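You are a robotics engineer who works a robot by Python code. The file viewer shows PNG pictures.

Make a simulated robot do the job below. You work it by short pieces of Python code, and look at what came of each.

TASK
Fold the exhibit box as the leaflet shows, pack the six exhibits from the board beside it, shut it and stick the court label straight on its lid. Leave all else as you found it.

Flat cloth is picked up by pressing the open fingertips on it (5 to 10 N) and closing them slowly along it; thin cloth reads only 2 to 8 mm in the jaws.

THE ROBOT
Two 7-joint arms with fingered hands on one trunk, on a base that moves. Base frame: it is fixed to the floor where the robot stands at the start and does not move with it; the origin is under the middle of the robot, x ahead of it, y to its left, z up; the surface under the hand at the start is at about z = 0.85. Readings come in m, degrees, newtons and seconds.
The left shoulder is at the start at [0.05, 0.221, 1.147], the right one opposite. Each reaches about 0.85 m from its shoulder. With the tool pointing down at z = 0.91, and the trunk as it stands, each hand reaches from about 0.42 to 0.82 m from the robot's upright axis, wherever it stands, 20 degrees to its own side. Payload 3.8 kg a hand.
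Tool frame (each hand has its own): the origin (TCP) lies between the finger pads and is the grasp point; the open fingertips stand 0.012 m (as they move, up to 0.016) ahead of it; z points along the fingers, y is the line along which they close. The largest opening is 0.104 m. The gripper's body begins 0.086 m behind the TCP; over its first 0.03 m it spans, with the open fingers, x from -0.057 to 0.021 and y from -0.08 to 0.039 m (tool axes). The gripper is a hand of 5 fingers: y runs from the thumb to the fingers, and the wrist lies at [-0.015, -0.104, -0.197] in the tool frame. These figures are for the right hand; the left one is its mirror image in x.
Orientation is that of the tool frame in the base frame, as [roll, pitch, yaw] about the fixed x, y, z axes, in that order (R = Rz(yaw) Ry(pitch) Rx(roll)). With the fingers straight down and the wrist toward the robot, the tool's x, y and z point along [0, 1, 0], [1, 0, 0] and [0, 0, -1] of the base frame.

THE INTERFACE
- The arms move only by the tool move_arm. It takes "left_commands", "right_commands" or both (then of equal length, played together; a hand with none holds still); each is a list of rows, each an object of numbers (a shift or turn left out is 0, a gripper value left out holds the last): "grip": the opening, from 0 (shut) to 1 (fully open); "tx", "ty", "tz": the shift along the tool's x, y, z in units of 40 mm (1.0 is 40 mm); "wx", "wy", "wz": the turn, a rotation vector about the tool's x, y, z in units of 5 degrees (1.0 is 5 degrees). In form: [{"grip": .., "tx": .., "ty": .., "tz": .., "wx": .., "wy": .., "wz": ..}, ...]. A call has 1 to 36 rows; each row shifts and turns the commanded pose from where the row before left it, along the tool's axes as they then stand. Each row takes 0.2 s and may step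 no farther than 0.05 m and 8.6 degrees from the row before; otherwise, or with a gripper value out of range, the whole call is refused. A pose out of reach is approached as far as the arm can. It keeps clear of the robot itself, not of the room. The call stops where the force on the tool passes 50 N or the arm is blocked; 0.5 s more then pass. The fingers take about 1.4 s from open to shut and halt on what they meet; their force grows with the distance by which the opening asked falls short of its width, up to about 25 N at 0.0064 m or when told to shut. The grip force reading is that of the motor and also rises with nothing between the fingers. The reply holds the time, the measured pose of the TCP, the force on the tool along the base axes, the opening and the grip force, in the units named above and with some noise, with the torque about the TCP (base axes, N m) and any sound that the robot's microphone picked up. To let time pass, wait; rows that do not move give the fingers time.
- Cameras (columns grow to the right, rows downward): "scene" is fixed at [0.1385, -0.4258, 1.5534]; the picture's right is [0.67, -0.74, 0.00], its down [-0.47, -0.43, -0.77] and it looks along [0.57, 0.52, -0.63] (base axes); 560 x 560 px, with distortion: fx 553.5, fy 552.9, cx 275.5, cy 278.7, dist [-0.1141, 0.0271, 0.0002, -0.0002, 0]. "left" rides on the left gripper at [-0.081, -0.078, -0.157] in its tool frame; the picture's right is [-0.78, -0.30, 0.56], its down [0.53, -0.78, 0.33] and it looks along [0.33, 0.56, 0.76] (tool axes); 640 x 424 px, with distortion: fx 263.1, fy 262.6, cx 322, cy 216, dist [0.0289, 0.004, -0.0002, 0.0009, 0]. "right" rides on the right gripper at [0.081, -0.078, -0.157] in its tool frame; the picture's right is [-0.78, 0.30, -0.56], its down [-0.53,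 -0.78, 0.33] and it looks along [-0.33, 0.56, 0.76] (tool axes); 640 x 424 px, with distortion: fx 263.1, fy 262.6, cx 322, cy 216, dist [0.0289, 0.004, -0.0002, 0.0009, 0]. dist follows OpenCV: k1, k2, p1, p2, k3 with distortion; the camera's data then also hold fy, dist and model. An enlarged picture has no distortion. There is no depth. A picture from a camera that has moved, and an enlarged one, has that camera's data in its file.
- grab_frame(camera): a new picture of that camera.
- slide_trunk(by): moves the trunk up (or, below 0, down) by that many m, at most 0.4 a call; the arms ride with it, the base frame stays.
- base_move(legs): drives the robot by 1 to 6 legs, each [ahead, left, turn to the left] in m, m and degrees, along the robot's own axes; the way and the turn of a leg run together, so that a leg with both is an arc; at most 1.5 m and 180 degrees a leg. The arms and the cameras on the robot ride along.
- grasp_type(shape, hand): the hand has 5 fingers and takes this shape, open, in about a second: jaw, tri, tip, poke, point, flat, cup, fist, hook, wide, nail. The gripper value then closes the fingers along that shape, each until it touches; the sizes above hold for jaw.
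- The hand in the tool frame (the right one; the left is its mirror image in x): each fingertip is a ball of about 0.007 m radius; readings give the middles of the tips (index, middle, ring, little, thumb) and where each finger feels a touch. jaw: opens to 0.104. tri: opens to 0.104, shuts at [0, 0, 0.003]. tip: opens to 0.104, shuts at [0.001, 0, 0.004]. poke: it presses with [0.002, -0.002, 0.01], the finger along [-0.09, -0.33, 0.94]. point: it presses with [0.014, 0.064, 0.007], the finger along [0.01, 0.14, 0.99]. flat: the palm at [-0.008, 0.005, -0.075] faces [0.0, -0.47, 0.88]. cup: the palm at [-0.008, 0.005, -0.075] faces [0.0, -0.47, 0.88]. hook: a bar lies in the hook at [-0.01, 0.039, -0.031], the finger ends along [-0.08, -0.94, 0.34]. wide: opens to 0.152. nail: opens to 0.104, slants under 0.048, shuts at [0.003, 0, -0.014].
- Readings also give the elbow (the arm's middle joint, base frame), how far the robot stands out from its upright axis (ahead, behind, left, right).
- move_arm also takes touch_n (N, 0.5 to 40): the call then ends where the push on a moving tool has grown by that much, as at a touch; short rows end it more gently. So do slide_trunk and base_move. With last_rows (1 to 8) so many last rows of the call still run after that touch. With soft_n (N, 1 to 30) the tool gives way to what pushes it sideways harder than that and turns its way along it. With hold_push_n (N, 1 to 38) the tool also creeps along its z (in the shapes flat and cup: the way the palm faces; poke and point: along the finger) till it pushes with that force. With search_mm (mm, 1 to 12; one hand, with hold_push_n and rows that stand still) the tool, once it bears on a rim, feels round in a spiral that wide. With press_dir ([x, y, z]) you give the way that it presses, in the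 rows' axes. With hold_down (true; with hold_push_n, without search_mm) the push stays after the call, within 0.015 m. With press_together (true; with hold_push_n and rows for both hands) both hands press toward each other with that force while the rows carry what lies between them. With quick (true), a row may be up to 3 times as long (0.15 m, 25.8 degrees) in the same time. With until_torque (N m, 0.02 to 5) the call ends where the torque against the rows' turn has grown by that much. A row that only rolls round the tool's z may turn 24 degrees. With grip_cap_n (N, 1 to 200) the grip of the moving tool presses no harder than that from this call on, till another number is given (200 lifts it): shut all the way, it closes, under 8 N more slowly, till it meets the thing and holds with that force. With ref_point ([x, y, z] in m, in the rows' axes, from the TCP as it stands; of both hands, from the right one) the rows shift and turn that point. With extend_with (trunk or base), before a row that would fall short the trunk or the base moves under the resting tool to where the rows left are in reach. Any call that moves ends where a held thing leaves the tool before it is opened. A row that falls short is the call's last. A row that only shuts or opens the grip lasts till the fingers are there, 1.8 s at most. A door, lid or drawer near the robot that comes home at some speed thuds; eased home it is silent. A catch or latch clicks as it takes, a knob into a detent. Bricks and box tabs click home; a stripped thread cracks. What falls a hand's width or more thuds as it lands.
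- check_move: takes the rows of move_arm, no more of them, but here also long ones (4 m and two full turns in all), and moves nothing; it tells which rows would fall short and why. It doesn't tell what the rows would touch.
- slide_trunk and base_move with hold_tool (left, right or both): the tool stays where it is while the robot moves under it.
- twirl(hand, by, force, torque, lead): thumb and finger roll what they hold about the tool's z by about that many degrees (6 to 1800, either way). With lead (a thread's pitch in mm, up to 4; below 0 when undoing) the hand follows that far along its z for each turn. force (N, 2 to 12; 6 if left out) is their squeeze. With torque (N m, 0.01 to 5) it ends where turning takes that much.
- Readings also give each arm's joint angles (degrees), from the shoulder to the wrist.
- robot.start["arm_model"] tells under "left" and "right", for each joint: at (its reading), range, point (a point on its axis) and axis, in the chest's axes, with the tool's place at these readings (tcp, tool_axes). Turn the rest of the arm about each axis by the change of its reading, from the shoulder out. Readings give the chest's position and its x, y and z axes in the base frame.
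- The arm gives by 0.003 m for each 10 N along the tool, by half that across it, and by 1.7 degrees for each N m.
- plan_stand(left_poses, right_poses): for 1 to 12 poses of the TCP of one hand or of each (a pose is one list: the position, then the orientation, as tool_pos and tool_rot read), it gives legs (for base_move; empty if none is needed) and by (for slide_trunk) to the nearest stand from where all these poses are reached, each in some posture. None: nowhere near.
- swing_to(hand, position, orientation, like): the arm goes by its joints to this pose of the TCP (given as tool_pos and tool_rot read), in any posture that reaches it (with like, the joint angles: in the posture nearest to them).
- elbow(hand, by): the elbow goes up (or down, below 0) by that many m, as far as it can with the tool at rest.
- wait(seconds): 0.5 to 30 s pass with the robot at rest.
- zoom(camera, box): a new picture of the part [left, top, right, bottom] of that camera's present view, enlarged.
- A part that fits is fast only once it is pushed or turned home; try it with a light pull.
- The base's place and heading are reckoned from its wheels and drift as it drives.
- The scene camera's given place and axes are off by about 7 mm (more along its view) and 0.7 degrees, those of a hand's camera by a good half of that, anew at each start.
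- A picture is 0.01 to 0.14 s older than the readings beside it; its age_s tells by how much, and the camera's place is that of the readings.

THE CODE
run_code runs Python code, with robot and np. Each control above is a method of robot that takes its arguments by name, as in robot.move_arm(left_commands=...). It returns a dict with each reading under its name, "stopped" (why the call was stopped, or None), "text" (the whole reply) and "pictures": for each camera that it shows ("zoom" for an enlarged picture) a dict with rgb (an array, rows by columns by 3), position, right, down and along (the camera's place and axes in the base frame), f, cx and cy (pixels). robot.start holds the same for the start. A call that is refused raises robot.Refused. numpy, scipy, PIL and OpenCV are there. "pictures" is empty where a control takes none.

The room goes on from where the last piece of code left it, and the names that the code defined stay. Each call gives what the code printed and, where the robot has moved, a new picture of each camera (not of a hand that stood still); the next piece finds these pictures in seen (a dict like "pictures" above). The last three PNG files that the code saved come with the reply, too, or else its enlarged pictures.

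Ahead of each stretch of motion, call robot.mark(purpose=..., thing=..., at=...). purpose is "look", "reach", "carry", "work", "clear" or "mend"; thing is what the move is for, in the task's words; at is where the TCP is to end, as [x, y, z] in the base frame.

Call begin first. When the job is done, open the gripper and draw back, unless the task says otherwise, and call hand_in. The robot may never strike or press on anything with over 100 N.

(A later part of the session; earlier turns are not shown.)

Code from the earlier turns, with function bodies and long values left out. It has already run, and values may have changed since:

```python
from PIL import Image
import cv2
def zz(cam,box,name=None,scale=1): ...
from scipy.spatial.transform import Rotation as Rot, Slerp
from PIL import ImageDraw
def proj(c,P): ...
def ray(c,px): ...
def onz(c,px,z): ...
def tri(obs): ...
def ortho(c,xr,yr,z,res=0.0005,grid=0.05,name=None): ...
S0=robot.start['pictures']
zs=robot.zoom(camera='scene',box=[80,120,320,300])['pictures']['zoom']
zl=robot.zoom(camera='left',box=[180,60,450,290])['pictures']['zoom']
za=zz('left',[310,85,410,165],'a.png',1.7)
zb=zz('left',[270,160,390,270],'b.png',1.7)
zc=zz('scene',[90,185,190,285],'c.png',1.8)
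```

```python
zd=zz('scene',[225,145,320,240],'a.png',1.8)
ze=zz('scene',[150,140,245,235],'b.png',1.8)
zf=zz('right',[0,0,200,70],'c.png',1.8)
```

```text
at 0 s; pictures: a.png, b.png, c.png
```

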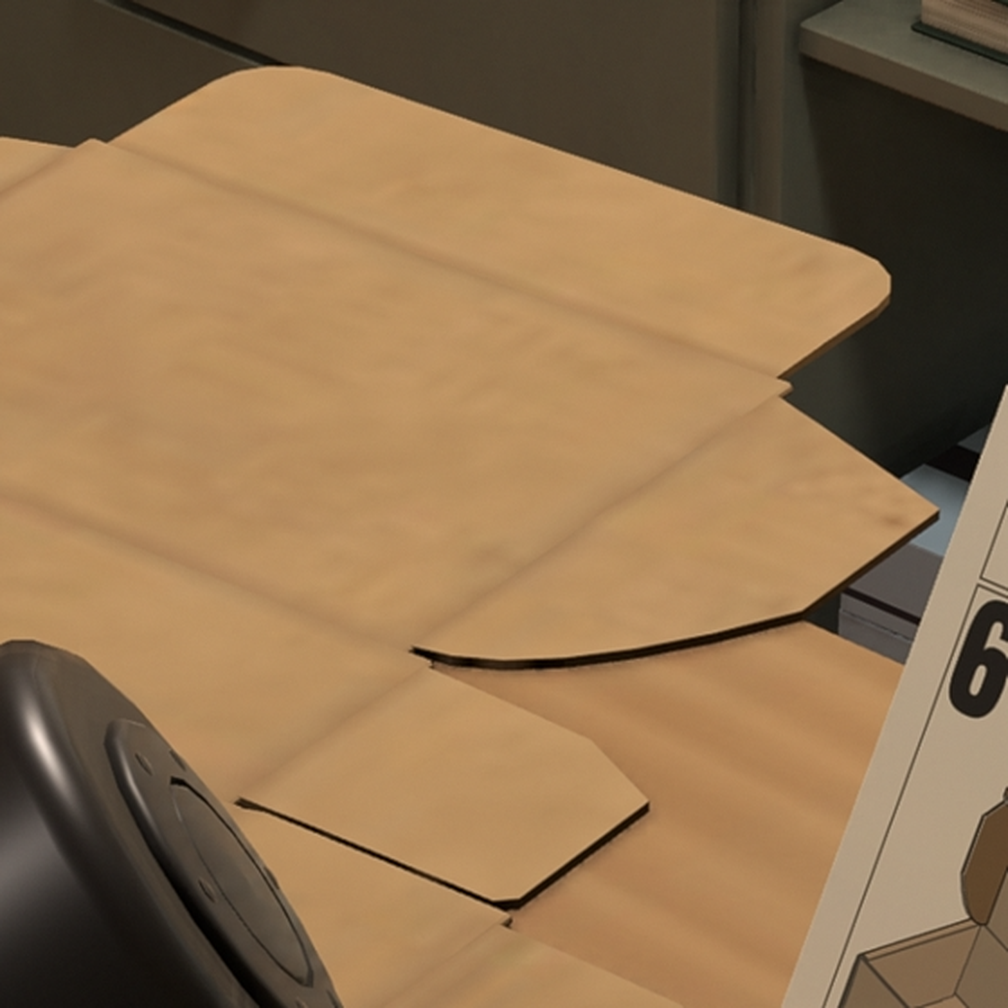

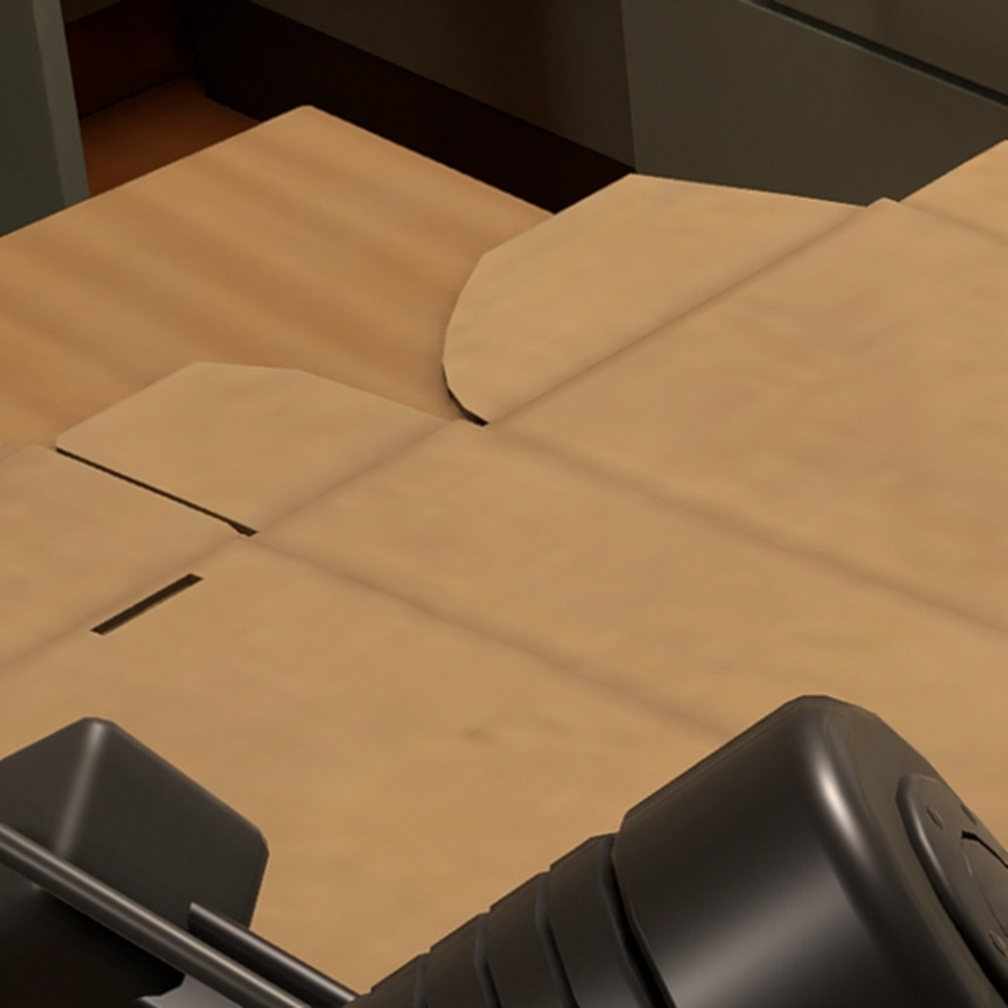

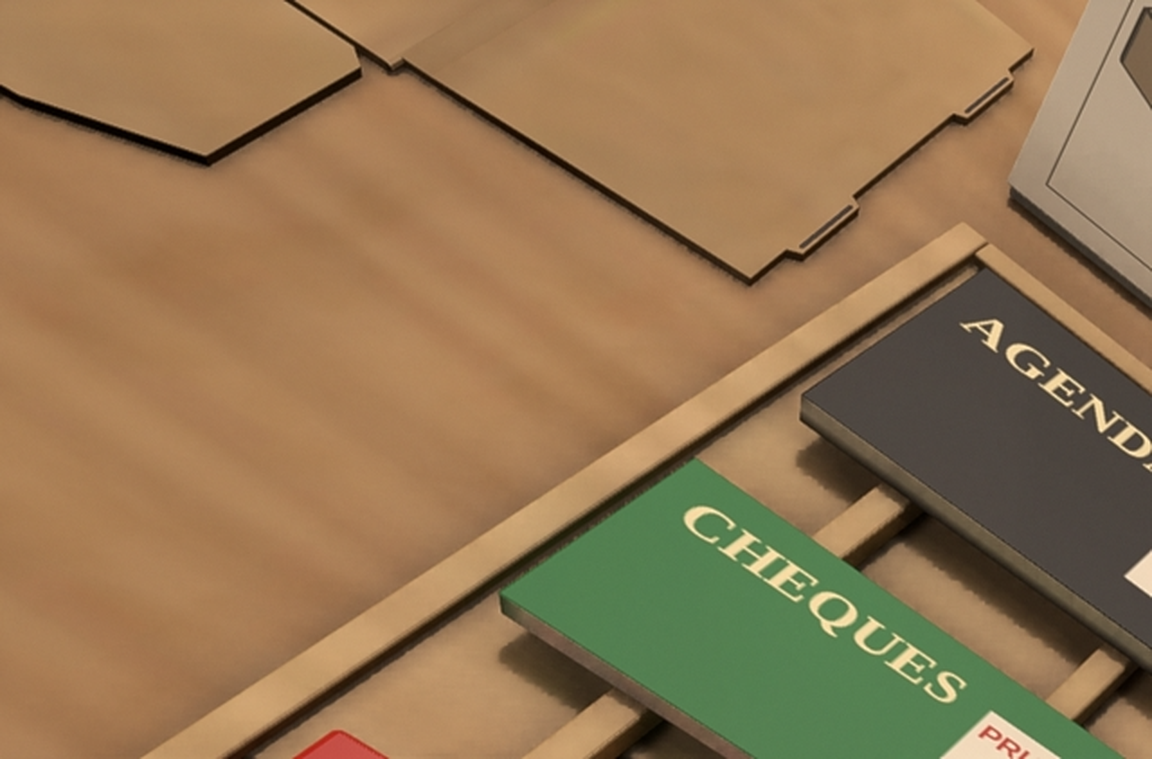

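```python
ortho(S0['scene'],(-0.2,2.2),(-0.6,2.2),0.0,res=0.003,grid=0.2,name='a.png')
zz('scene',[0,60,200,400],'b.png',1.6)
zz('left',[0,150,260,424],'c.png',1.5)
# measure
def P(c,px,s,z=0.853): return onz(c,(np.array(px)+0.5)/s-0.5,z)
print('left cam')
for n,c,px,s in [('inner far corner',za,(513,36),1.7),('inner near corner',za,(865,391),1.7),('outer near corner',za,(551,690),1.7),('outer far corner',za,(238,267),1.7),('spine near2',za,(560,660),1.7),
  ('slit FR',zb,(527,195),1.7),('front edge R',zb,(628,384),1.7),('ear tip',zb,(833,153),1.7),('notch R',zb,(316,627),1.7),('notch L',zb,(257,675),1.7),('slit BR',za,(0,485),1.7),('slot',za,(20,552),1.7),('slot',za,(64,633),1.7)]:
    print(n,P(c,px,s))
print('scene')
for n,c,px,s in [('slit FL',zc,(355,338),1.8),('front edge L',zc,(118,474),1.8),('notch L',zc,(440,637),1.8),('notch R',zc,(508,675),1.8),('slit BL',zc,(840,62),1.8),('outer near L',zc,(148,241),1.8),
  ('slit BR',zd,(238,799),1.8),('lid hinge R',zd,(412,648),1.8),('lid corner R',zd,(793,384),1.8),('lid corner L',zd,(93,139),1.8),('dust tip R',zd,(938,511),1.8),('dust 2',zd,(805,610),1.8),('tuck edge',zd,(330,73),1.8),('tuck edge',zd,(850,245),1.8),('outer far R',zd,(510,918),1.8),
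  ('lid hinge L',ze,(488,424),1.8),('dust tip L',ze,(632,175),1.8),('table corner',ze,(305,104),1.8)]:
    print(n,P(c,px,s))
print('right cam')
for n,c,px,s in [('inner far corner',zf,(1033,48),1.8),('inner near corner',zf,(750,278),1.8),('outer near',zf,(392,66),1.8),('ear tip',zf,(208,157),1.8)]:
    print(n,P(c,px,s))
```

```text
left cam
inner far corner [0.9037 0.202  0.853 ]
inner near corner [0.7579 0.1887 0.853 ]
outer near corner [0.7443 0.2647 0.853 ]
outer far corner [0.9044 0.2791 0.853 ]
spine near2 [0.7491 0.2605 0.853 ]
slit FR [0.7375 0.3406 0.853 ]
front edge R [0.6672 0.3355 0.853 ]
ear tip [0.6905 0.2626 0.853 ]
notch R [0.6573 0.4453 0.853 ]
notch L [0.6547 0.468  0.853 ]
slit BR [0.8997 0.354  0.853 ]
slot [0.8759 0.3557 0.853 ]
slot [0.8442 0.353  0.853 ]
scene
slit FL [0.7   0.566 0.853]
front edge L [0.6298 0.5587 0.853 ]
notch L [0.6413 0.4525 0.853 ]
notch R [0.6429 0.4301 0.853 ]
slit BL [0.8598 0.582  0.853 ]
outer near L [0.6918 0.6389 0.853 ]
slit BR [0.8856 0.3461 0.853 ]
lid hinge R [0.9569 0.3609 0.853 ]
lid corner R [1.1081 0.3758 0.853 ]
lid corner L [1.0832 0.5951 0.853 ]
dust tip R [1.0851 0.3112 0.853 ]
dust 2 [1.0299 0.3055 0.853 ]
tuck edge [1.1525 0.5759 0.853 ]
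tuck edge [1.1722 0.4115 0.853 ]
outer far R [0.892  0.2707 0.853 ]
lid hinge L [0.9327 0.5806 0.853 ]
dust tip L [1.0473 0.6542 0.853 ]
table corner [1.0158 0.7507 0.853 ]
right cam
inner far corner [0.9041 0.1944 0.853 ]
inner near corner [0.7593 0.1821 0.853 ]
outer near [0.7457 0.2575 0.853 ]
ear tip [0.6926 0.2556 0.853 ]
at 0 s; pictures: a.png, b.png, c.png
```

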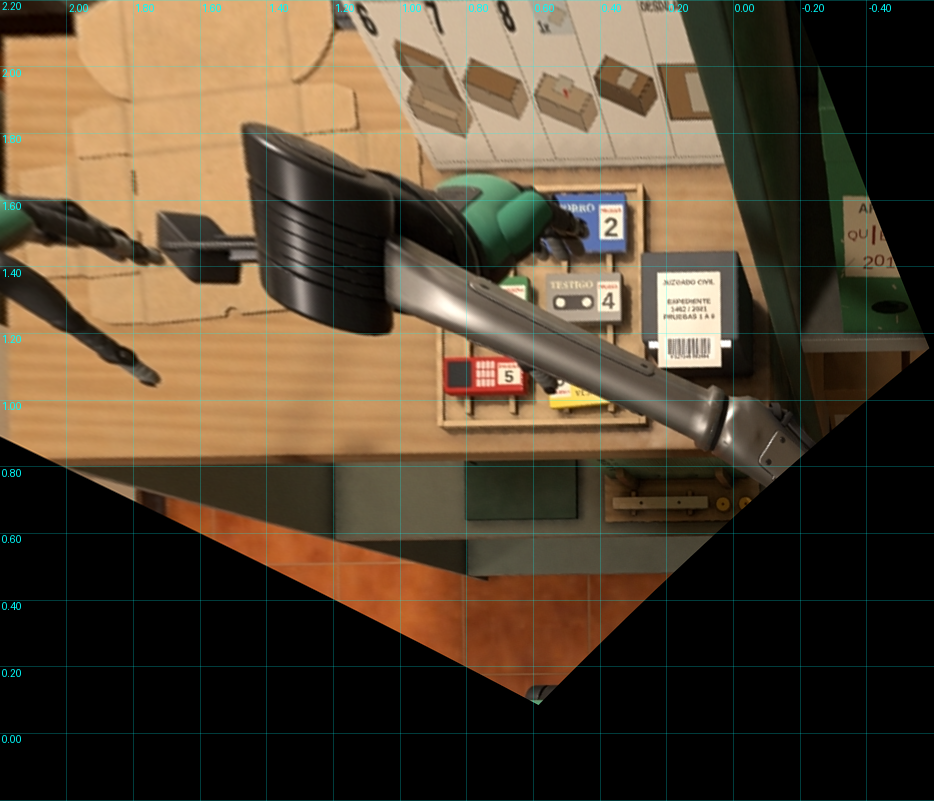

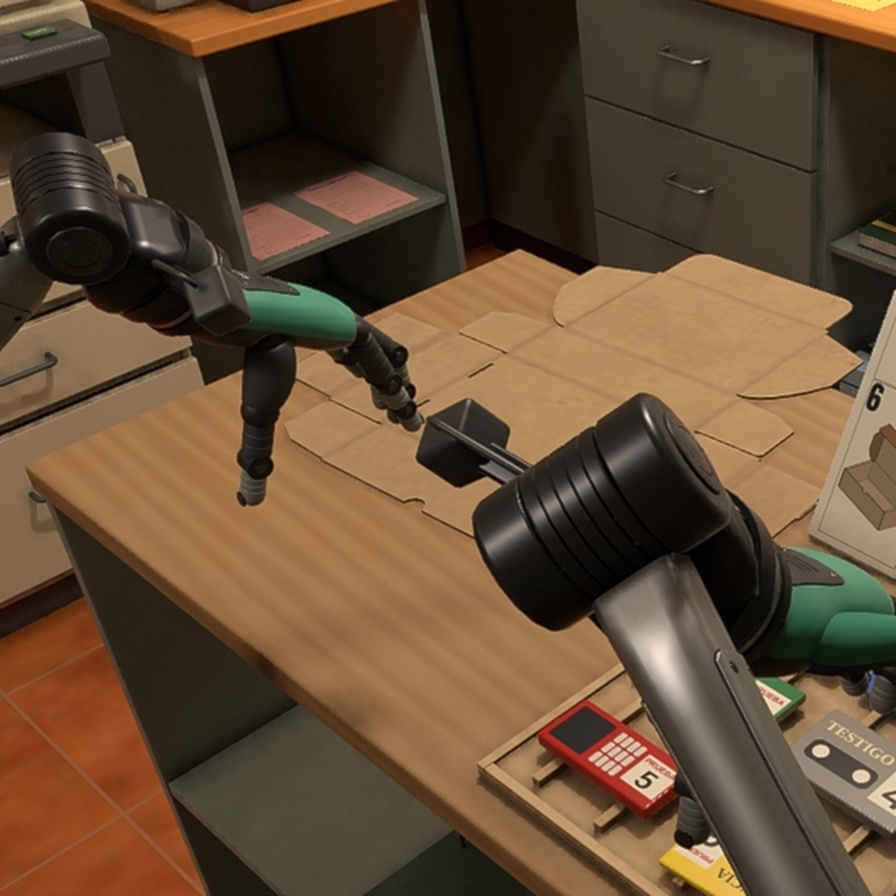

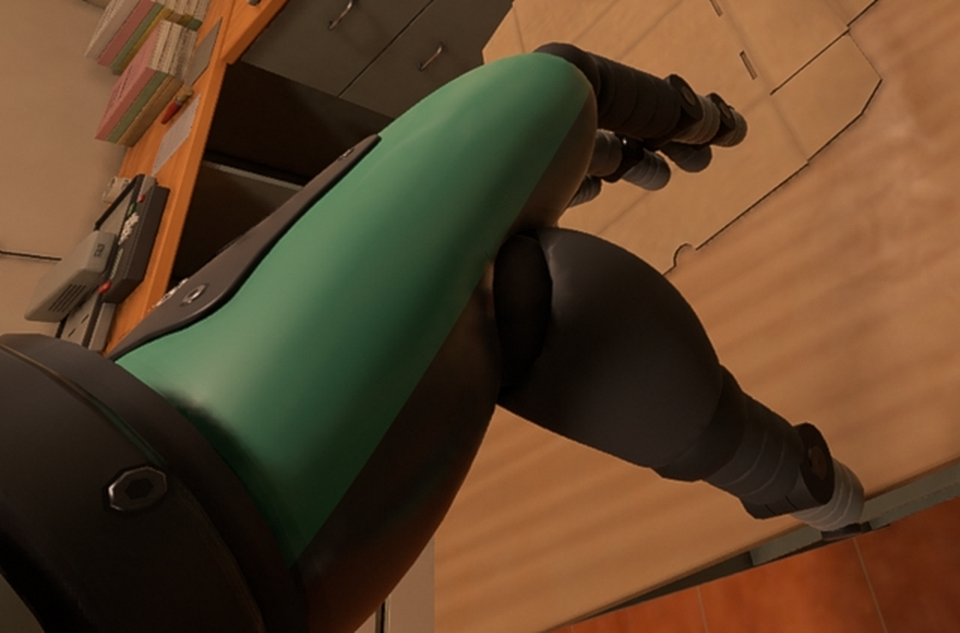

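```python
def RM(rpy): return Rot.from_euler('xyz',rpy,degrees=True).as_matrix()
def RPY(R): return Rot.from_matrix(R).as_euler('xyz',degrees=True)
st=robot.start
print('copier foot',onz(S0['scene'],(10,292),0),onz(S0['scene'],(0,298),0))
def toolview(c,p,R,x0,name,res=0.0003,tips=None):
    ys=np.arange(-0.2,0.1,res);zs_=np.arange(-0.27,0.03,res)
    Z,Y=np.meshgrid(zs_,ys,indexing='ij');T=np.stack([np.full_like(Y,x0),Y,Z],-1);W=T@R.T+p
    uv=proj(c,W).astype(np.float32);im=cv2.remap(c['rgb'],uv[...,0],uv[...,1],cv2.INTER_CUBIC)
    im[((W-c['position'])@c['along'])<0.02]=0
    im=(255*(im/255.)**0.6).astype(np.uint8)
    I=Image.fromarray(im);D=ImageDraw.Draw(I,'RGBA')
    for y in np.arange(-0.2,0.1,0.02):
        r=(y+0.2)/res;D.line([(r,0),(r,I.height)],fill=(0,255,255,70));D.text((r+2,2),'%.2f'%y,fill=(0,255,255,255))
    for z in np.arange(-0.26,0.03,0.02):
        r=(z+0.27)/res;D.line([(0,r),(I.width,r)],fill=(0,255,255,70));D.text((2,r),'%.2f'%z,fill=(0,255,255,255))
    for t in tips or []:
        a=(t[1]+0.2)/res;b=(t[2]+0.27)/res;D.ellipse([a-3,b-3,a+3,b+3],fill=(255,0,0,255))
    I.save(name)
pL=np.array(st['left_tool_pos']);RL=RM(st['left_tool_rot'])
zh=zz('scene',[0,100,160,260])
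toolview(zh,pL,RL,-0.008,'a.png',tips=st['left_fingertips'])
toolview(S0['left'],pL,RL,-0.008,'b.png',tips=st['left_fingertips'])
zz('scene',[0,100,160,260],'c.png',1.8)
```

```text
copier foot [0.6825 1.6633 0.    ] [0.6318 1.6586 0.    ]
at 0 s; pictures: a.png, b.png, c.png
```

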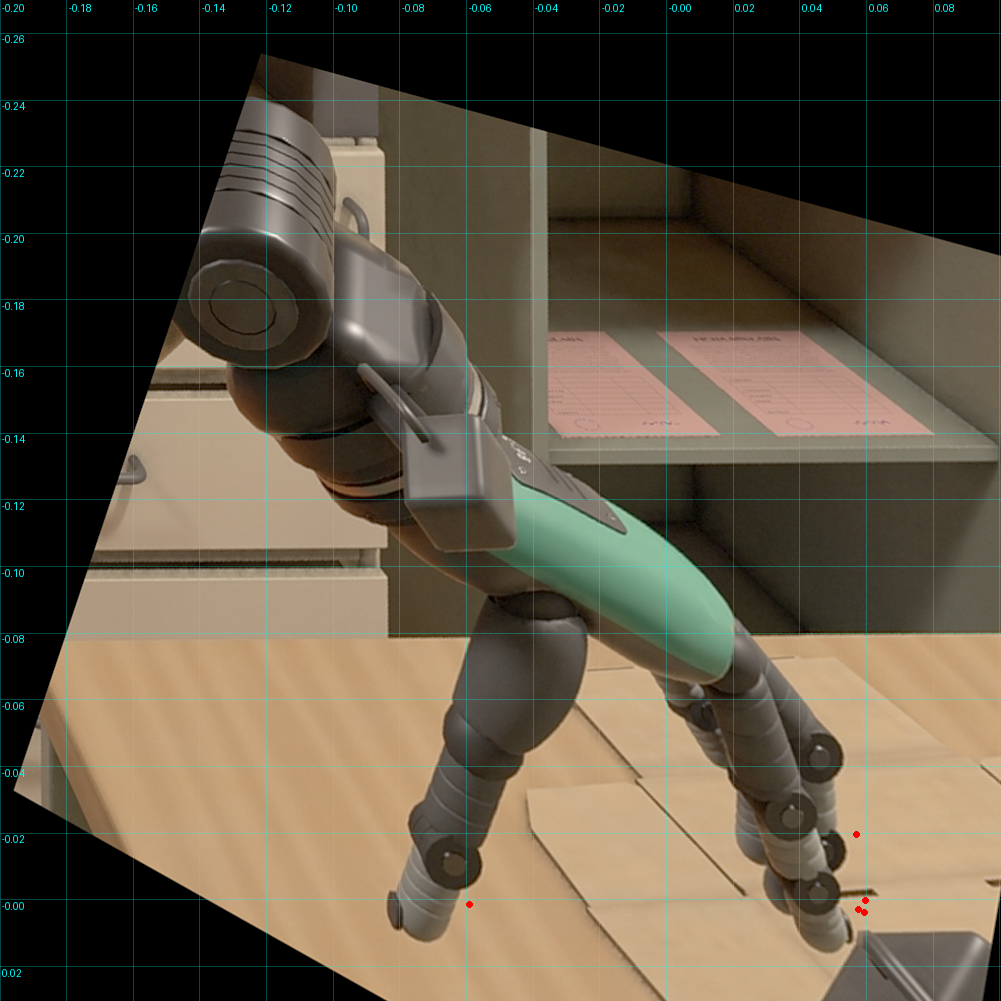

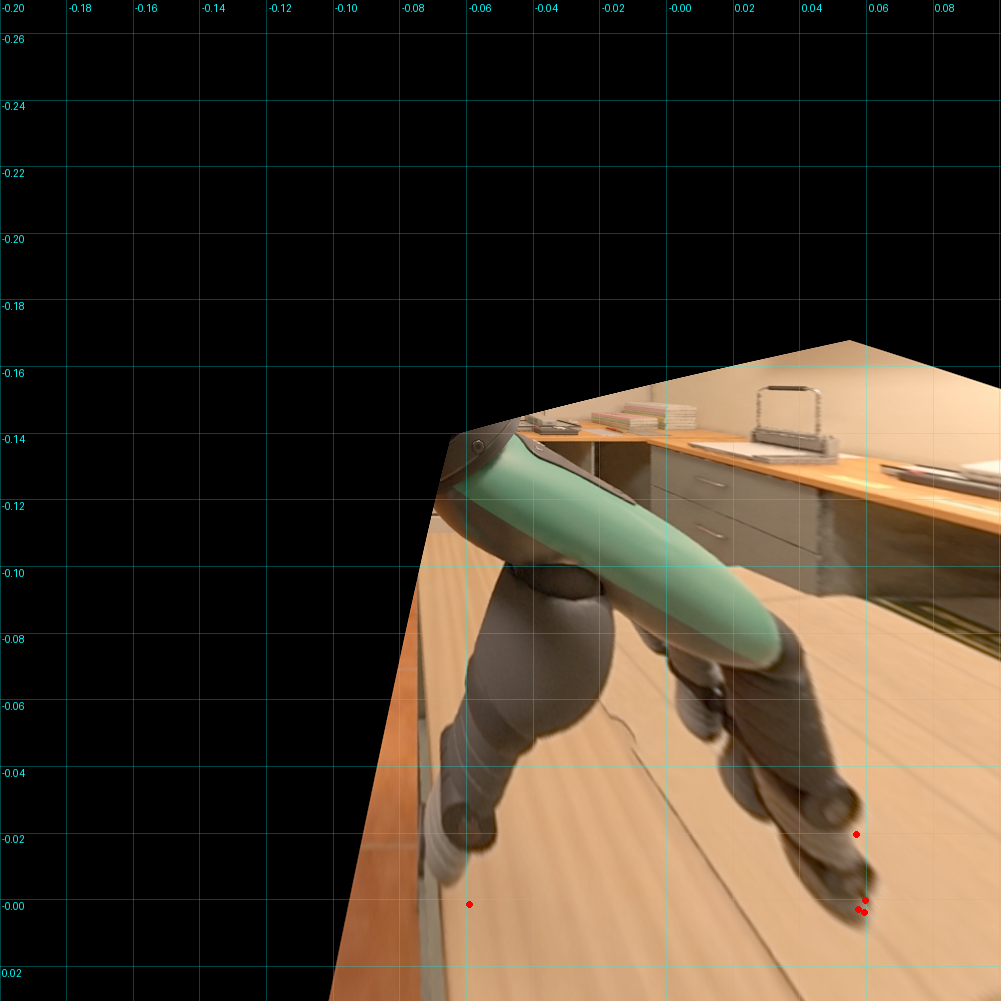

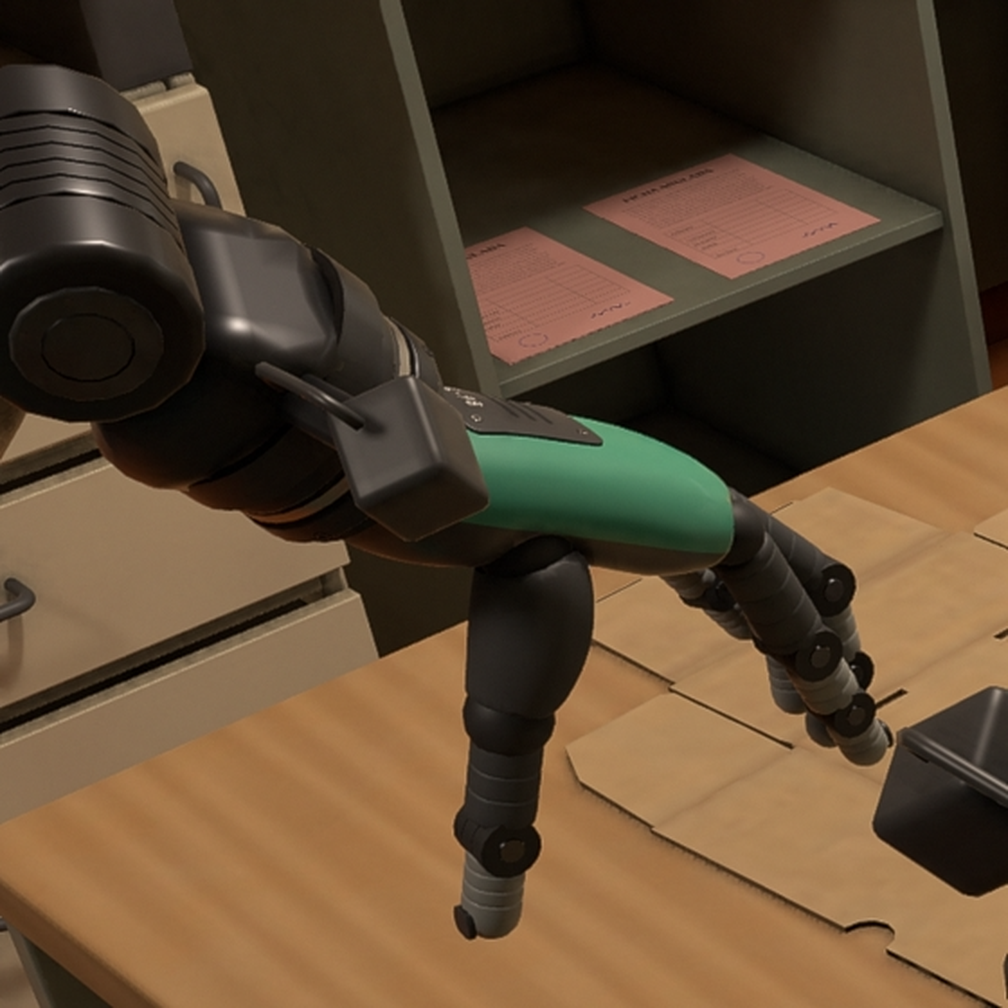

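```python
lib=r'''
import numpy as np, cv2
from scipy.spatial.transform import Rotation as Rot, Slerp
from scipy.optimize import least_squares
from PIL import Image, ImageDraw
A=np.array
def rv(ax,deg): return Rot.from_rotvec(np.radians(deg)*A(ax,float)/np.linalg.norm(ax)).as_matrix()
Rx=lambda d:rv([1,0,0],d); Ry=lambda d:rv([0,1,0],d); Rz=lambda d:rv([0,0,1],d)
R0=A([[0,1,0],[1,0,0],[0,0,-1.]])
def ori(yaw=0,pitch=0,roll=0):
    # yaw to the left; pitch: fingers swing ahead; roll about tool z (last)
    return Rz(yaw)@Ry(-pitch)@R0@Rz(roll)
def fk(hand,q,chest):
    m=AM[hand];R=np.eye(3);t=np.zeros(3);pts=[]
    for i in range(7):
        a=A(m['axis'][i]);p=A(m['point'][i]);pts.append(R@p+t)
        Ri=rv(a,q[i]-m['at'][i]);t=t+R@(p-Ri@p);R=R@Ri
    cp,cR=chest
    return cp+cR@(R@A(m['tcp'])+t), cR@R@A(m['tool_axes']).T, A([cp+cR@p for p in pts])
def ik(hand,p,R,chest,q0,wq=0.0005,marg=3):
    rg=A(AM[hand]['range']);lo=rg[:,0]+marg;hi=rg[:,1]-marg;mid=(lo+hi)/2
    def f(q):
        a,B,pts=fk(hand,q,chest)
        return np.r_[(a-p)*100,Rot.from_matrix(B@R.T).as_rotvec()*20,wq*(q-q0),0.05*((q-mid)/(hi-mid))**3]
    s=least_squares(f,np.clip(q0,lo+.1,hi-.1),bounds=(lo,hi),x_scale=30,max_nfev=60)
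    a,B,pts=fk(hand,s.x,chest)
    return s.x,np.linalg.norm(a-p),np.degrees(np.linalg.norm(Rot.from_matrix(B@R.T).as_rotvec())),pts
def handpts(hand,gap=0.104):
    # spheres (x,y,z,r) of the jaw shape in the tool frame
    g=gap/0.104;h=gap/2+0.0072
    caps=[]
    def chain(ps,rs):
        for i in range(len(ps)-1):
            n=max(2,int(np.linalg.norm(A(ps[i+1])-A(ps[i]))/0.005))
            for s in np.linspace(0,1,n+1): caps.append(np.r_[A(ps[i])*(1-s)+A(ps[i+1])*s,rs[i]*(1-s)+rs[i+1]*s])
    for x0,x1,zt,zm,ym in [(0.008,0.006,0.0035,-0.075,0.027),(-0.011,-0.011,0.004,-0.078,0.03),(-0.03,-0.028,0.0,-0.08,0.026),(-0.046,-0.043,-0.012-0.007*g,-0.085,0.018)]:
        chain([(x0,ym,zm),((x0+x1)/2,0.030+0.021*g,zt-0.04),(x1,0.015+0.041*g,zt-0.019),(x1,h,zt)],[0.011,0.0095,0.0085,0.007])
    chain([(0,-0.028,-0.09),(0,-0.025-0.006*g,-0.07),(0,-0.024-0.018*g,-0.048),(0,-0.015-0.038*g,-0.02),(0,-h,0.0025)],[0.016,0.019,0.012,0.009,0.007])
    for x in (0.007,-0.017,-0.041): chain([(x,0.018,-0.085),(x*0.8,-0.02,-0.108),(x*0.5-0.008,-0.055,-0.13)],[0.016,0.017,0.02])
    chain([(-0.015,-0.06,-0.145),(-0.015,-0.104,-0.197)],[0.036,0.042])
    chain([(0.035,-0.104,-0.197),(-0.065,-0.104,-0.197)],[0.035,0.035])
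    chain([(0.083,-0.082,-0.163),(0.085,-0.088,-0.172)],[0.022,0.022])
    C=A(caps)
    if hand=='left':C[:,0]*=-1
    return C
def tip(hand,which,gap=0.104):
    h=gap/2+0.0072;s=1 if hand=='right' else -1
    return {'thumb':A([0,-h,0.002]),'index':A([s*0.006,h,0.0035]),'middle':A([-s*0.011,h,0.004]),'ring':A([-s*0.028,h,0.0])}[which]
# ---- box model: frame u (front crease -> back), v (left), w (up); z=0 is the table, sheet mid at T/2
T=0.003;BD=0.162;BW=0.119;H=0.071;HO=0.075;SP=0.011;HI=0.071;LD=0.153;LW=0.110;TK=0.066
def boxpanels(a):
    g=lambda k:a.get(k,0.0);out={}
    def add(name,o,ex,ey,poly): out[name]=(o,ex,ey,A(poly,float))
    def fold(ex,ey,n,ang):
        # ey is the panel's outward direction, n its inner face normal
        c,s=np.cos(np.radians(ang)),np.sin(np.radians(ang));return ex,ey*c+n*s,n*c-ey*s
    U,V,W=np.eye(3);o=A([0,0,T/2])
    add('base',o,V,U,[(-BW,0),(BW,0),(BW,BD),(-BW,BD)])
    for nm,o1,d in (('front',o,-U),('back',o+BD*U,U)):
        ex,ey,n=fold(V,d,W,g(nm));add(nm,o1,ex,ey,[(-BW+.002,0),(BW-.002,0),(BW-.002,H),(-BW+.002,H)])
        for sn,s in (('L',1),('R',-1)):
            e1,e2,n2=fold(ey,s*V,n,g(nm+'ear'+sn));add(nm+'ear'+sn,o1+s*(BW-.002)*V,e1,e2,[(0.003,0),(0.003,0.072),(0.057,0.072),(0.069,0.047),(0.069,0)])
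        if nm=='back':
            o2=o1+H*ey;ex,ly,ln=fold(V,ey,n,g('lid'));add('lid',o2,V,ly,[(-LW,0),(LW,0),(LW,LD),(-LW,LD)])
            e1,e2,n2=fold(V,ly,ln,g('tuck'));add('tuck',o2+LD*ly,V,e2,[(-.106,0),(.106,0),(.103,.052),(.088,TK),(-.088,TK),(-.103,.052)])
            for sn,s in (('L',1),('R',-1)):
                e1,e2,n2=fold(ly,s*V,ln,g('dust'+sn));add('dust'+sn,o2+s*(LW-.002)*V,e1,e2,[(0.002,0),(0.008,0.02),(0.03,0.043),(0.068,0.063),(0.122,0.063),(0.148,0)])
    for sn,s in (('L',1),('R',-1)):
        o1=o+s*BW*V;ex,ey,n=fold(U,s*V,W,g('side'+sn));add('side'+sn,o1,U,ey,[(0,0),(BD,0),(BD,HO),(0,HO)])
        o2=o1+HO*ey;ex,ey,n=fold(U,ey,n,g('spine'+sn));add('spine'+sn,o2,U,ey,[(.006,0),(BD-.006,0),(BD-.006,SP),(.006,SP)])
        o3=o2+SP*ey;ex,ey,n=fold(U,ey,n,g('inner'+sn));add('inner'+sn,o3,U,ey,[(.007,0),(BD-.007,0),(BD-.007,HI),(.007,HI)])
    return out
def pdist(pan,P):
    o,ex,ey,poly=pan;d=P-o;x=d@ex;y=d@ey;z=d@np.cross(ex,ey)
    Q=np.stack([x,y],1);best=np.full(len(P),9.);pos=np.ones(len(P),bool);neg=pos.copy()
    for i in range(len(poly)):
        a=poly[i];b=poly[(i+1)%len(poly)];e=b-a;t=np.clip((Q-a)@e/(e@e),0,1)
        best=np.minimum(best,np.linalg.norm(Q-a-t[:,None]*e,axis=1));cr=e[0]*(Q[:,1]-a[1])-e[1]*(Q[:,0]-a[0]);pos&=cr>=0;neg&=cr<=0
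    best[pos|neg]=0
    return np.hypot(best,np.maximum(np.abs(z)-T/2,0))
def clear(hand,p,R,gap,ang,box,lim=0.012):
    C=handpts(hand,gap);Wp=C[:,:3]@R.T+p;bo,bR=box;Pb=(Wp-bo)@bR;res={}
    for k,pan in boxpanels(ang).items():
        d=pdist(pan,Pb)-C[:,3];i=d.argmin()
        if d[i]<lim:res[k]=(round(d[i]*1000),tuple(np.round(C[i,:3]*1000).astype(int).tolist()))
    tb=np.linalg.norm(np.maximum(0,np.maximum(TBL[0]-Wp,Wp-TBL[1])),axis=1)-C[:,3]
    if tb.min()<lim:res['table']=(round(tb.min()*1000),tuple(np.round(C[tb.argmin(),:3]*1000).astype(int).tolist()))
    return res
def handgap(pl,Rl,gl,pr,Rr,gr):
    a=handpts('left',gl);b=handpts('right',gr)
    D=np.linalg.norm((a[:,:3]@Rl.T+pl)[:,None]-(b[:,:3]@Rr.T+pr)[None],axis=2)-a[:,3][:,None]-b[:,3][None]
    return D.min()
TBL=[A([0.46,-0.27,0.0]),A([1.035,0.76,0.85])]
'''
open('/workdir/lib.py','w').write(lib)
AM=robot.start['arm_model'];exec(lib)
def chest_of(r): return A(r['chest position']),A(r['chest axes']).T
ch0=chest_of(st)
for h in('left','right'):
    p,R,pts=fk(h,st[h+'_joint angles'],ch0);print(p,RPY(R),pts[3],(pts[5]-p)@R,(pts[6]-p)@R)
box=(A([0.435,0.625,0.85]),np.eye(3))
def test(hand,poses,chest,q0):
    q=A(q0,float)
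    for nm,p,R in poses:
        q,e,er,pts=ik(hand,A(p),R,chest,q);print(' ',nm,np.round(q),'err %.3f %.1f'%(e,er),'elbow',np.round(pts[3],2))
for bx,by,dz in [(-0.03,0.58,0.0),(-0.03,0.58,0.1)]:
    ch=(ch0[0]+A([bx,by,dz]),ch0[1]);print(bx,by,dz)
    test('right',[('drag0',[0.80,0.43,0.865],ori(30,0)),('drag1',[0.53,0.6,0.865],ori(25,0)),('ear',[0.5,0.45,0.9],ori(20,0)),('flap',[0.45,0.38,0.88],ori(45,50)),('side',[0.515,0.51,0.9],ori(90,0))],ch,st['right_joint angles'])
    test('left',[('front',[0.40,0.68,0.885],ori(-40,50)),('front2',[0.48,0.68,0.95],ori(-40,20)),('lid',[0.75,0.75,0.885],ori(-70,55)),('lid2',[0.55,0.74,1.0],ori(-70,70,60)),('flap',[0.515,0.82,0.885],ori(-90,50)),('side',[0.515,0.74,0.9],ori(-90,0))],ch,st['left_joint angles'])
```

```text
[0.5185 0.2953 1.0499] [-179.9862   -0.0714   90.0063] [0.2039 0.4433 1.0314] [ 0.015  -0.1044 -0.1972] [ 0.015  -0.0714 -0.1533]
[ 0.4799 -0.1295  1.0937] [-179.9571    0.0431   90.0611] [ 0.2743 -0.41    1.1246] [-0.015  -0.1045 -0.1972] [-0.015  -0.0713 -0.1533]
-0.03 0.58 0.0
  drag0 [  95.   13. -112.   36.  -90.   27. -169.] err 0.045 18.0 elbow [0.31 0.32 1.12]
  drag1 [ 100.   26. -106.   94. -122.   51. -121.] err 0.000 0.0 elbow [0.3  0.26 1.15]
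  ear [ 100.   55. -100.  113. -120.   54. -130.] err 0.000 0.0 elbow [0.21 0.14 1.15]
  flap [  63.   83.  -93.  114. -127.  -30. -166.] err 0.000 0.0 elbow [0.07 0.07 1.11]
  side [ 131.   31. -144.  110. -106.    7. -169.] err 0.034 25.3 elbow [0.25 0.22 1.27]
  front [-13.  53. -15. 131.  31.  -1.   7.] err 0.000 0.0 elbow [-0.02  1.03  0.97]
  front2 [ 36.  47. -28. 124.  53. -58.   9.] err 0.000 0.0 elbow [0.14 1.01 0.98]
  lid [  73.   15.  -27.   11.  126.  -66. -108.] err 0.048 14.4 elbow [0.29 0.86 1.05]
  lid2 [  61.   28.  -22.   50.  127. -104. -136.] err 0.000 0.0 elbow [0.25 0.93 1.01]
  flap [  53.   34.  -23.   41.  126. -101.  -97.] err 0.000 0.0 elbow [0.22 0.95 0.99]
  side [ 66.  40. -50.  80.  95. -84. -60.] err 0.000 0.0 elbow [0.23 0.97 1.04]
-0.03 0.58 0.1
  drag0 [  86.   10. -116.   29.  -90.   18. -169.] err 0.059 18.7 elbow [0.3  0.34 1.17]
  drag1 [  88.   22. -108.   86. -133.   44. -118.] err 0.000 0.0 elbow [0.3  0.28 1.19]
  ear [  88.   51. -103.  107. -134.   46. -124.] err 0.000 0.0 elbow [0.22 0.15 1.2 ]
  flap [  43.   71.  -82.   98. -133.  -38. -169.] err 0.000 0.0 elbow [0.1  0.09 1.15]
  side [ 117.   28. -144.  100. -114.    1. -169.] err 0.027 21.5 elbow [0.28 0.24 1.31]
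  front [ -7.  50. -30. 114.  28.  13.   4.] err 0.000 0.0 elbow [-0.01  1.01  1.05]
  front2 [ 28.  49. -35. 118.  46. -43.   6.] err 0.000 0.0 elbow [0.11 1.01 1.06]
  lid [  68.   15.  -50.   11.  152.  -60. -118.] err 0.068 19.5 elbow [0.28 0.86 1.12]
  lid2 [  64.   24.  -35.   29.  130. -107. -156.] err 0.000 0.0 elbow [0.26 0.91 1.11]
  flap [  61.   26.  -38.   11.  129. -104. -119.] err 0.010 3.0 elbow [0.25 0.91 1.1 ]
  side [ 57.  37. -49.  74.  90. -77. -69.] err 0.000 0.0 elbow [0.22 0.96 1.1 ]
at 0 s; pictures: none, as the robot has not moved
```

```python
def axes(y,z):
    z=A(z,float);z/=np.linalg.norm(z);y=A(y,float);y=y-z*(y@z);y/=np.linalg.norm(y);return np.stack([np.cross(y,z),y,z],1)
qn=[70,35,-50,90,60,-70,30]
for bx,by,dz in [(0.09,0.57,0.0)]:
    ch=(ch0[0]+A([bx,by,dz]),ch0[1]);print(bx,by,dz)
    test('right',[('drag0',[0.81,0.43,0.865],ori(25,0)),('drag1',[0.53,0.585,0.865],ori(20,0)),('drag1',[0.53,0.585,0.865],ori(45,0)),('ear',[0.5,0.45,0.9],Rx(30)@ori(0,0)),('flap',[0.45,0.38,0.88],ori(50,60)),('side',[0.515,0.51,0.9],ori(90,0))],ch,qn)
    test('left',[('front',[0.39,0.68,0.865],ori(-45,60)),('front2',[0.46,0.68,0.92],ori(-45,25)),('lid',[0.72,0.78,0.865],axes([1,0,-1],[0,-1,-0.2])),('lid2',[0.52,0.74,1.0],axes([1,0,0],[0,-1,-0.2])),('ear',[0.55,0.79,0.89],Rx(-30)@ori(0,0)),('flap',[0.515,0.86,0.865],ori(-80,60)),('side',[0.515,0.74,0.9],ori(-90,0))],ch,st['left_joint angles'])
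for tp,tR in [([0.78,0.43,0.97],ori(25,0)),([0.75,0.43,1.0],ori(25,30))]:
    q1,e,er,_=ik('right',A(tp),tR,ch,A(qn,float));q0=A(st['right_joint angles']);print(q1,e)
    for s in np.linspace(0,1,9):
        p,R,pts=fk('right',q0*(1-s)+q1*s,ch);print(np.round(p,3),np.round(R[:,2],2))
```

```text
0.09 0.57 0.0
  drag0 [ 76.  20. -57.  50.  60. -57.  -3.] err 0.000 0.0 elbow [0.41 0.27 1.05]
  drag1 [ 62.  31. -71. 121.  31. -84.  59.] err 0.000 0.0 elbow [0.36 0.22 1.  ]
  drag1 [ 65.  38. -72. 118.  47. -67.  32.] err 0.000 0.0 elbow [0.36 0.19 1.02]
  ear [ 32.  74. -40. 140.  45. -50.  77.] err 0.000 0.0 elbow [0.2  0.07 1.07]
  flap [ 15.  93. -63. 123.  50.  53.   2.] err 0.000 0.0 elbow [0.16 0.06 1.14]
  side [ 71.  50. -67. 112.  95. -66. -35.] err 0.000 0.0 elbow [0.33 0.14 1.06]
  front [ -7.  83. -53. 134.  60.  49. -27.] err 0.000 0.0 elbow [0.14 1.08 1.09]
  front2 [ -7.  60.  -2. 141.  67. -39.  -7.] err 0.021 5.8 elbow [0.13 1.04 1.  ]
  lid [ 42.  32. -15.  66.  84. -69.  55.] err 0.000 0.0 elbow [0.31 0.94 0.96]
  lid2 [ -3.  24.  20. 126.  92. -63.  32.] err 0.000 0.0 elbow [0.12 0.92 0.89]
  ear [  3.  47.   5. 126.  60. -66.  34.] err 0.000 0.0 elbow [0.15 1.01 0.95]
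  flap [ 12.  37.  10.  74. 132. -97. -93.] err 0.000 0.0 elbow [0.18 0.97 0.92]
  side [ 40.  52. -28. 112.  91. -86. -49.] err 0.000 0.0 elbow [0.26 1.01 1.  ]
[ 81.9856  28.249  -57.3911  66.4443  62.5862 -69.1597   5.8907] 4.1005472588174164e-07
[0.57  0.441 1.094] [-0. -0. -1.]
[0.548 0.551 1.11 ] [-0.27  0.54 -0.8 ]
[0.538 0.624 1.193] [-0.44  0.87 -0.21]
[0.582 0.632 1.299] [-0.25  0.84  0.48]
[0.684 0.579 1.36 ] [0.27 0.47 0.84]
[0.798 0.5   1.329] [0.8  0.01 0.6 ]
[0.868 0.435 1.215] [ 0.96 -0.28 -0.07]
[0.859 0.412 1.073] [ 0.63 -0.25 -0.74]
[0.78 0.43 0.97] [ 0. -0. -1.]
[ 60.768   46.3921 -46.5439  99.9069  46.1128 -42.9493  21.7314] 1.8039268660450975e-07
[0.57  0.441 1.094] [-0. -0. -1.]
[0.536 0.534 1.092] [-0.26  0.5  -0.83]
[0.507 0.6   1.146] [-0.44  0.84 -0.32]
[0.517 0.62  1.227] [-0.32  0.89  0.32]
[0.578 0.594 1.29 ] [0.12 0.67 0.73]
[0.668 0.539 1.294] [0.66 0.34 0.67]
[0.747 0.481 1.228] [0.98 0.08 0.18]
[0.778 0.442 1.116] [ 0.89  0.05 -0.45]
[0.75 0.43 1.  ] [ 0.45  0.21 -0.87]
at 0 s; pictures: none, as the robot has not moved
```

```python
zr=zz('right',[0,200,340,424],'a.png',1.6)
zl2=zz('left',[300,200,640,424],'b.png',1.6)
for z in (0.2,0.3,0.5):
    print(z,onz(S0['right'],(30,393),z),onz(S0['right'],(120,420),z),onz(S0['scene'],(10,543),z))
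print('table front',onz(S0['right'],(2,180),0.85),onz(S0['right'],(285,338),0.85),onz(S0['left'],(240,410),0.85),onz(S0['left'],(600,275),0.85))
print('cabinet foot',onz(S0['scene'],(78,447),0.0))
```

```text
0.2 [0.2299 0.0465 0.2   ] [ 0.2192 -0.1669  0.2   ] [0.1333 0.4758 0.2   ]
0.3 [0.2464 0.0372 0.3   ] [ 0.2367 -0.1558  0.3   ] [0.1337 0.4092 0.3   ]
0.5 [0.2794 0.0187 0.5   ] [ 0.2717 -0.1336  0.5   ] [0.1345 0.2759 0.5   ]
table front [0.4936 0.1364 0.85  ] [ 0.4646 -0.2399  0.85  ] [0.4745 0.6239 0.85  ] [0.4611 0.1282 0.85  ]
cabinet foot [0.4574 0.7469 0.    ]
at 0 s; pictures: a.png, b.png
```

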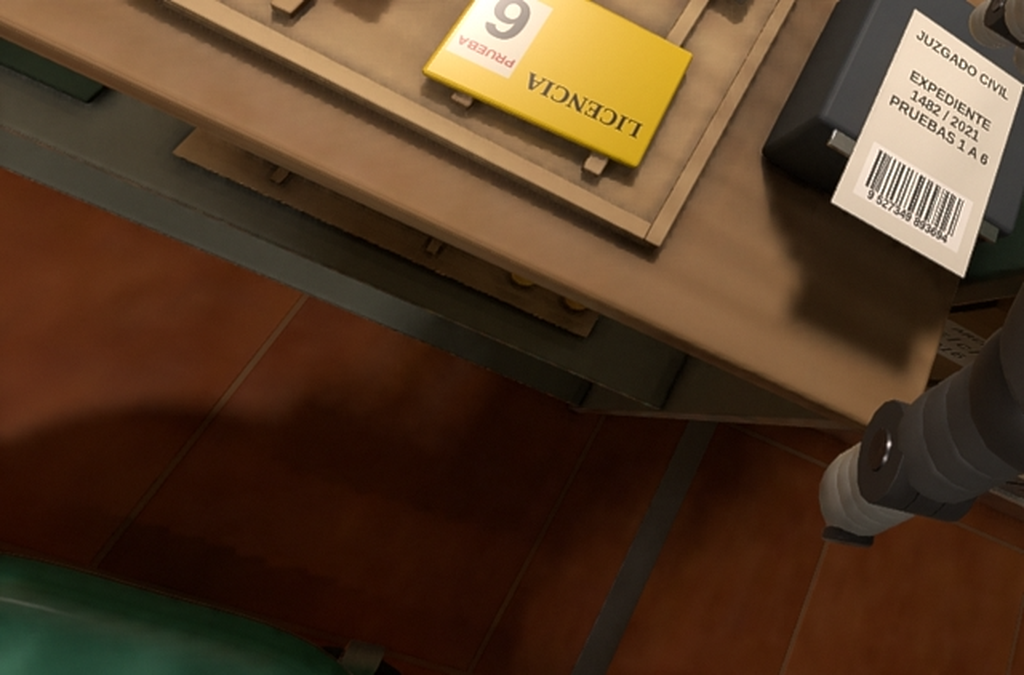

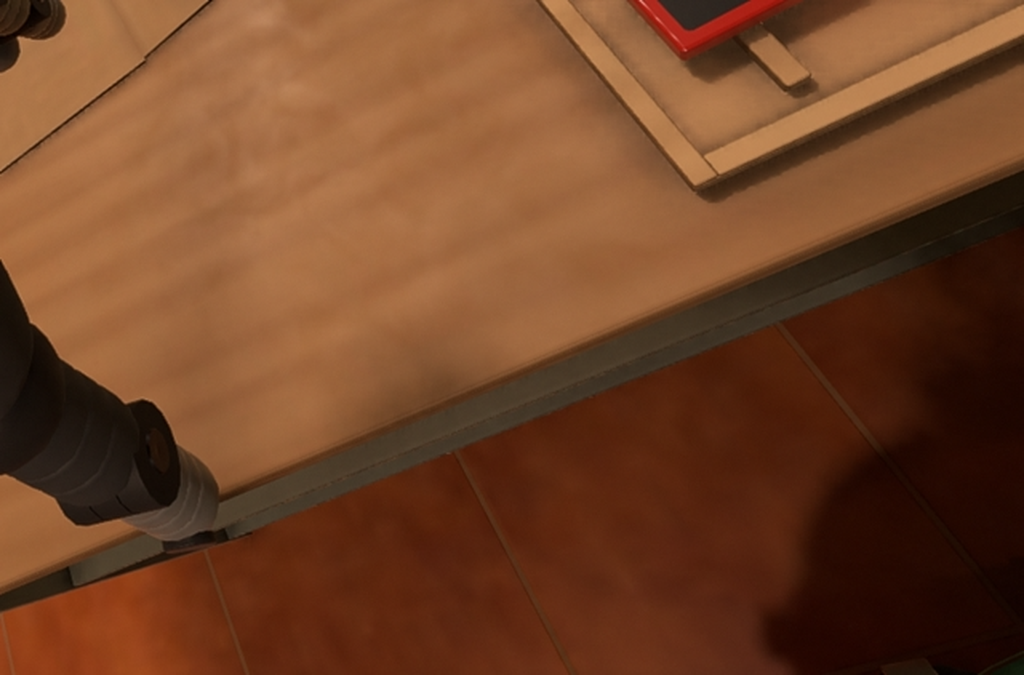

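```python
lib2=r'''
ST=dict(robot.start);LOG=[]
def upd(r):
    for k,v in r.items():
        if k!='pictures':ST[k]=v
    LOG.append(r);return r
def pose(h): return A(ST[h+'_tool_pos']),RM(ST[h+'_tool_rot'])
def show(r,hs=('left','right'),q=False):
    print('t',r['time_s'],'stopped:',r['stopped'],[ (k,r[k]) for k in r if 'sound' in k or 'touch' in k or 'heard' in k])
    for h in hs:
        print(' ',h,r[h+'_tool_pos'],r[h+'_tool_rot'],'F',r[h+'_force'],'T',r[h+'_ft_torque'],'gap',r[h+'_finger_gap'],'gf',r[h+'_gripper_force'],r[h+'_joint angles'] if q else '')
    ex=[l for l in r['text'].splitlines() if not l.startswith(('left_','right_','time_s','trunk tr','robot x','stands out','chest','at '))]
    if ex:print('  >>',ex)
def torows(p,R,seq):
    out=[]
    for a,B,g in seq:
        t=R.T@(A(a)-p)/0.04;w=np.degrees(Rot.from_matrix(R.T@B).as_rotvec())/5
        row=dict(tx=float(t[0]),ty=float(t[1]),tz=float(t[2]),wx=float(w[0]),wy=float(w[1]),wz=float(w[2]))
        if g is not None:row['grip']=float(np.clip(g/0.104,0,1))
        out.append(row);p,R=A(a),B
    return out
def slerp(R1,R2,s): return R1@Rot.from_rotvec(Rot.from_matrix(R1.T@R2).as_rotvec()*s).as_matrix()
def ang(R1,R2): return np.degrees(np.linalg.norm(Rot.from_matrix(R1.T@R2).as_rotvec()))
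def seg(p,R,a,B,g=None,step=0.035,rstep=7.5,n=None):
    n=n or max(1,int(np.ceil(max(np.linalg.norm(A(a)-p)/step,ang(R,B)/rstep))))
    return [(p+(A(a)-p)*i/n,slerp(R,B,i/n),g) for i in range(1,n+1)]
def flow(p,R,keys,step=0.035,rstep=7.5,n=None,rnd=0.35):
    # keys: (pos,rot,gap); corners rounded, even pace
    P=[A(p,float)]+[A(k[0],float) for k in keys];Rs=[R]+[k[1] for k in keys];G=[k[2] for k in keys]
    L=[max(np.linalg.norm(P[i+1]-P[i])/step,ang(Rs[i],Rs[i+1])/rstep,1e-6) for i in range(len(keys))];C=np.r_[0,np.cumsum(L)]
    def at(s):
        i=min(max(np.searchsorted(C,s)-1,0),len(keys)-1);f=(s-C[i])/L[i];return P[i]+(P[i+1]-P[i])*f,slerp(Rs[i],Rs[i+1],f),G[i]
    def sm(s):
        for i in range(1,len(keys)):
            d=min(rnd*min(L[i-1],L[i]),1.5)
            if d>0 and abs(s-C[i])<d:
                f=(s-C[i]+d)/(2*d);a,Ra,_=at(C[i]-d+d*f);b,Rb,_=at(C[i]+d*f);return a+(b-a)*f,slerp(Ra,Rb,f),at(s)[2]
        return at(s)
    n=n or int(np.ceil(C[-1]-1e-6));return [sm(C[-1]*i/n) for i in range(1,n+1)]
def cmdpose(h):
    return pose(h)
def go(left=None,right=None,quiet=False,check=False,**kw):
    n=max(len(left or []),len(right or []));a={}
    for h,s in(('left',left),('right',right)):
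        if s:
            s=list(s)+[s[-1]]*(n-len(s));a[h+'_commands']=torows(*cmdpose(h),s)
    if check:
        r=robot.check_move(**a);print(r['text']);return r
    r=upd(robot.move_arm(**a,**kw))
    if not quiet:
        show(r)
        for h,s in(('left',left),('right',right)):
            if s:print('   ',h,'off aim',np.round((pose(h)[0]-s[-1][0])*1000,1),round(ang(pose(h)[1],s[-1][1]),1))
    return r
def simik(hand,seq,every=1,verbose=True):
    q=A(ST[hand+'_joint angles'],float);ch=chest_of(ST)
    for i,(p,R,g) in enumerate(seq):
        if i%every and i!=len(seq)-1:continue
        q,e,er,pts=ik(hand,A(p),R,ch,q)
        if verbose or e>0.001:print(i,np.round(q),'err %.3f %.1f'%(e,er),np.round(pts[3],2))
    return q
'''
open('/workdir/lib2.py','w').write(lib2);exec(lib2)
robot.mark(purpose='reach',thing='exhibit box',at=[0.56,0.44,1.09])
r=upd(robot.base_move(legs=[[0.08,0.57,0]]));print(r['text'])
```

```text
time_s: 3.8
left_tool_pos: [0.6007, 0.86, 1.0481]
left_tool_rot: [180.0, -0.1, 89.5]
left_force: [-0.5, -0.8, -0.4]
left_ft_torque: [0.0, 0.0, 0.01]
left_finger_gap: 0.1036
left_gripper_force: 0.1
left_shape: jaw
left_fingertips: [[-0.006, 0.0576, 0.0029], [0.0111, 0.0592, 0.0037], [0.028, 0.0597, 0.0001], [0.0429, 0.0568, -0.0196], [0.0, -0.0593, 0.0012]]
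left_joint angles: [52.4, 50.9, -14.5, 114.3, 52.3, -101.2, 28.2]
left_elbow: [0.2828, 1.0114, 1.0293]
right_tool_pos: [0.5581, 0.4367, 1.0937]
right_tool_rot: [179.9, 0.1, 89.5]
right_force: [0.1, 0.1, 0.5]
right_ft_torque: [-0.01, 0.01, -0.04]
right_finger_gap: 0.1035
right_gripper_force: 0.0
right_shape: jaw
right_fingertips: [[0.0058, 0.0583, 0.0033], [-0.0109, 0.0597, 0.0037], [-0.0279, 0.0595, -0.0002], [-0.0424, 0.0571, -0.0198], [-0.0002, -0.0583, 0.0022]]
right_joint angles: [87.6, 44.8, -52.5, 119.9, -118.0, 105.1, -119.7]
right_elbow: [0.3495, 0.1587, 1.1283]
trunk travel left (down, up): [-0.225, 0.231]
robot x, y, heading: [0.08, 0.567, -0.5]
stands out: [0.595, 0.332, 0.523, 0.484]
chest position: [0.0906, 0.5693, 1.1535]
chest axes: [[0.99, -0.0093, -0.1411], [0.0093, 1.0, -0.0008], [0.1411, -0.0005, 0.99]]
at 4 s; pictures: scene, right, left
```

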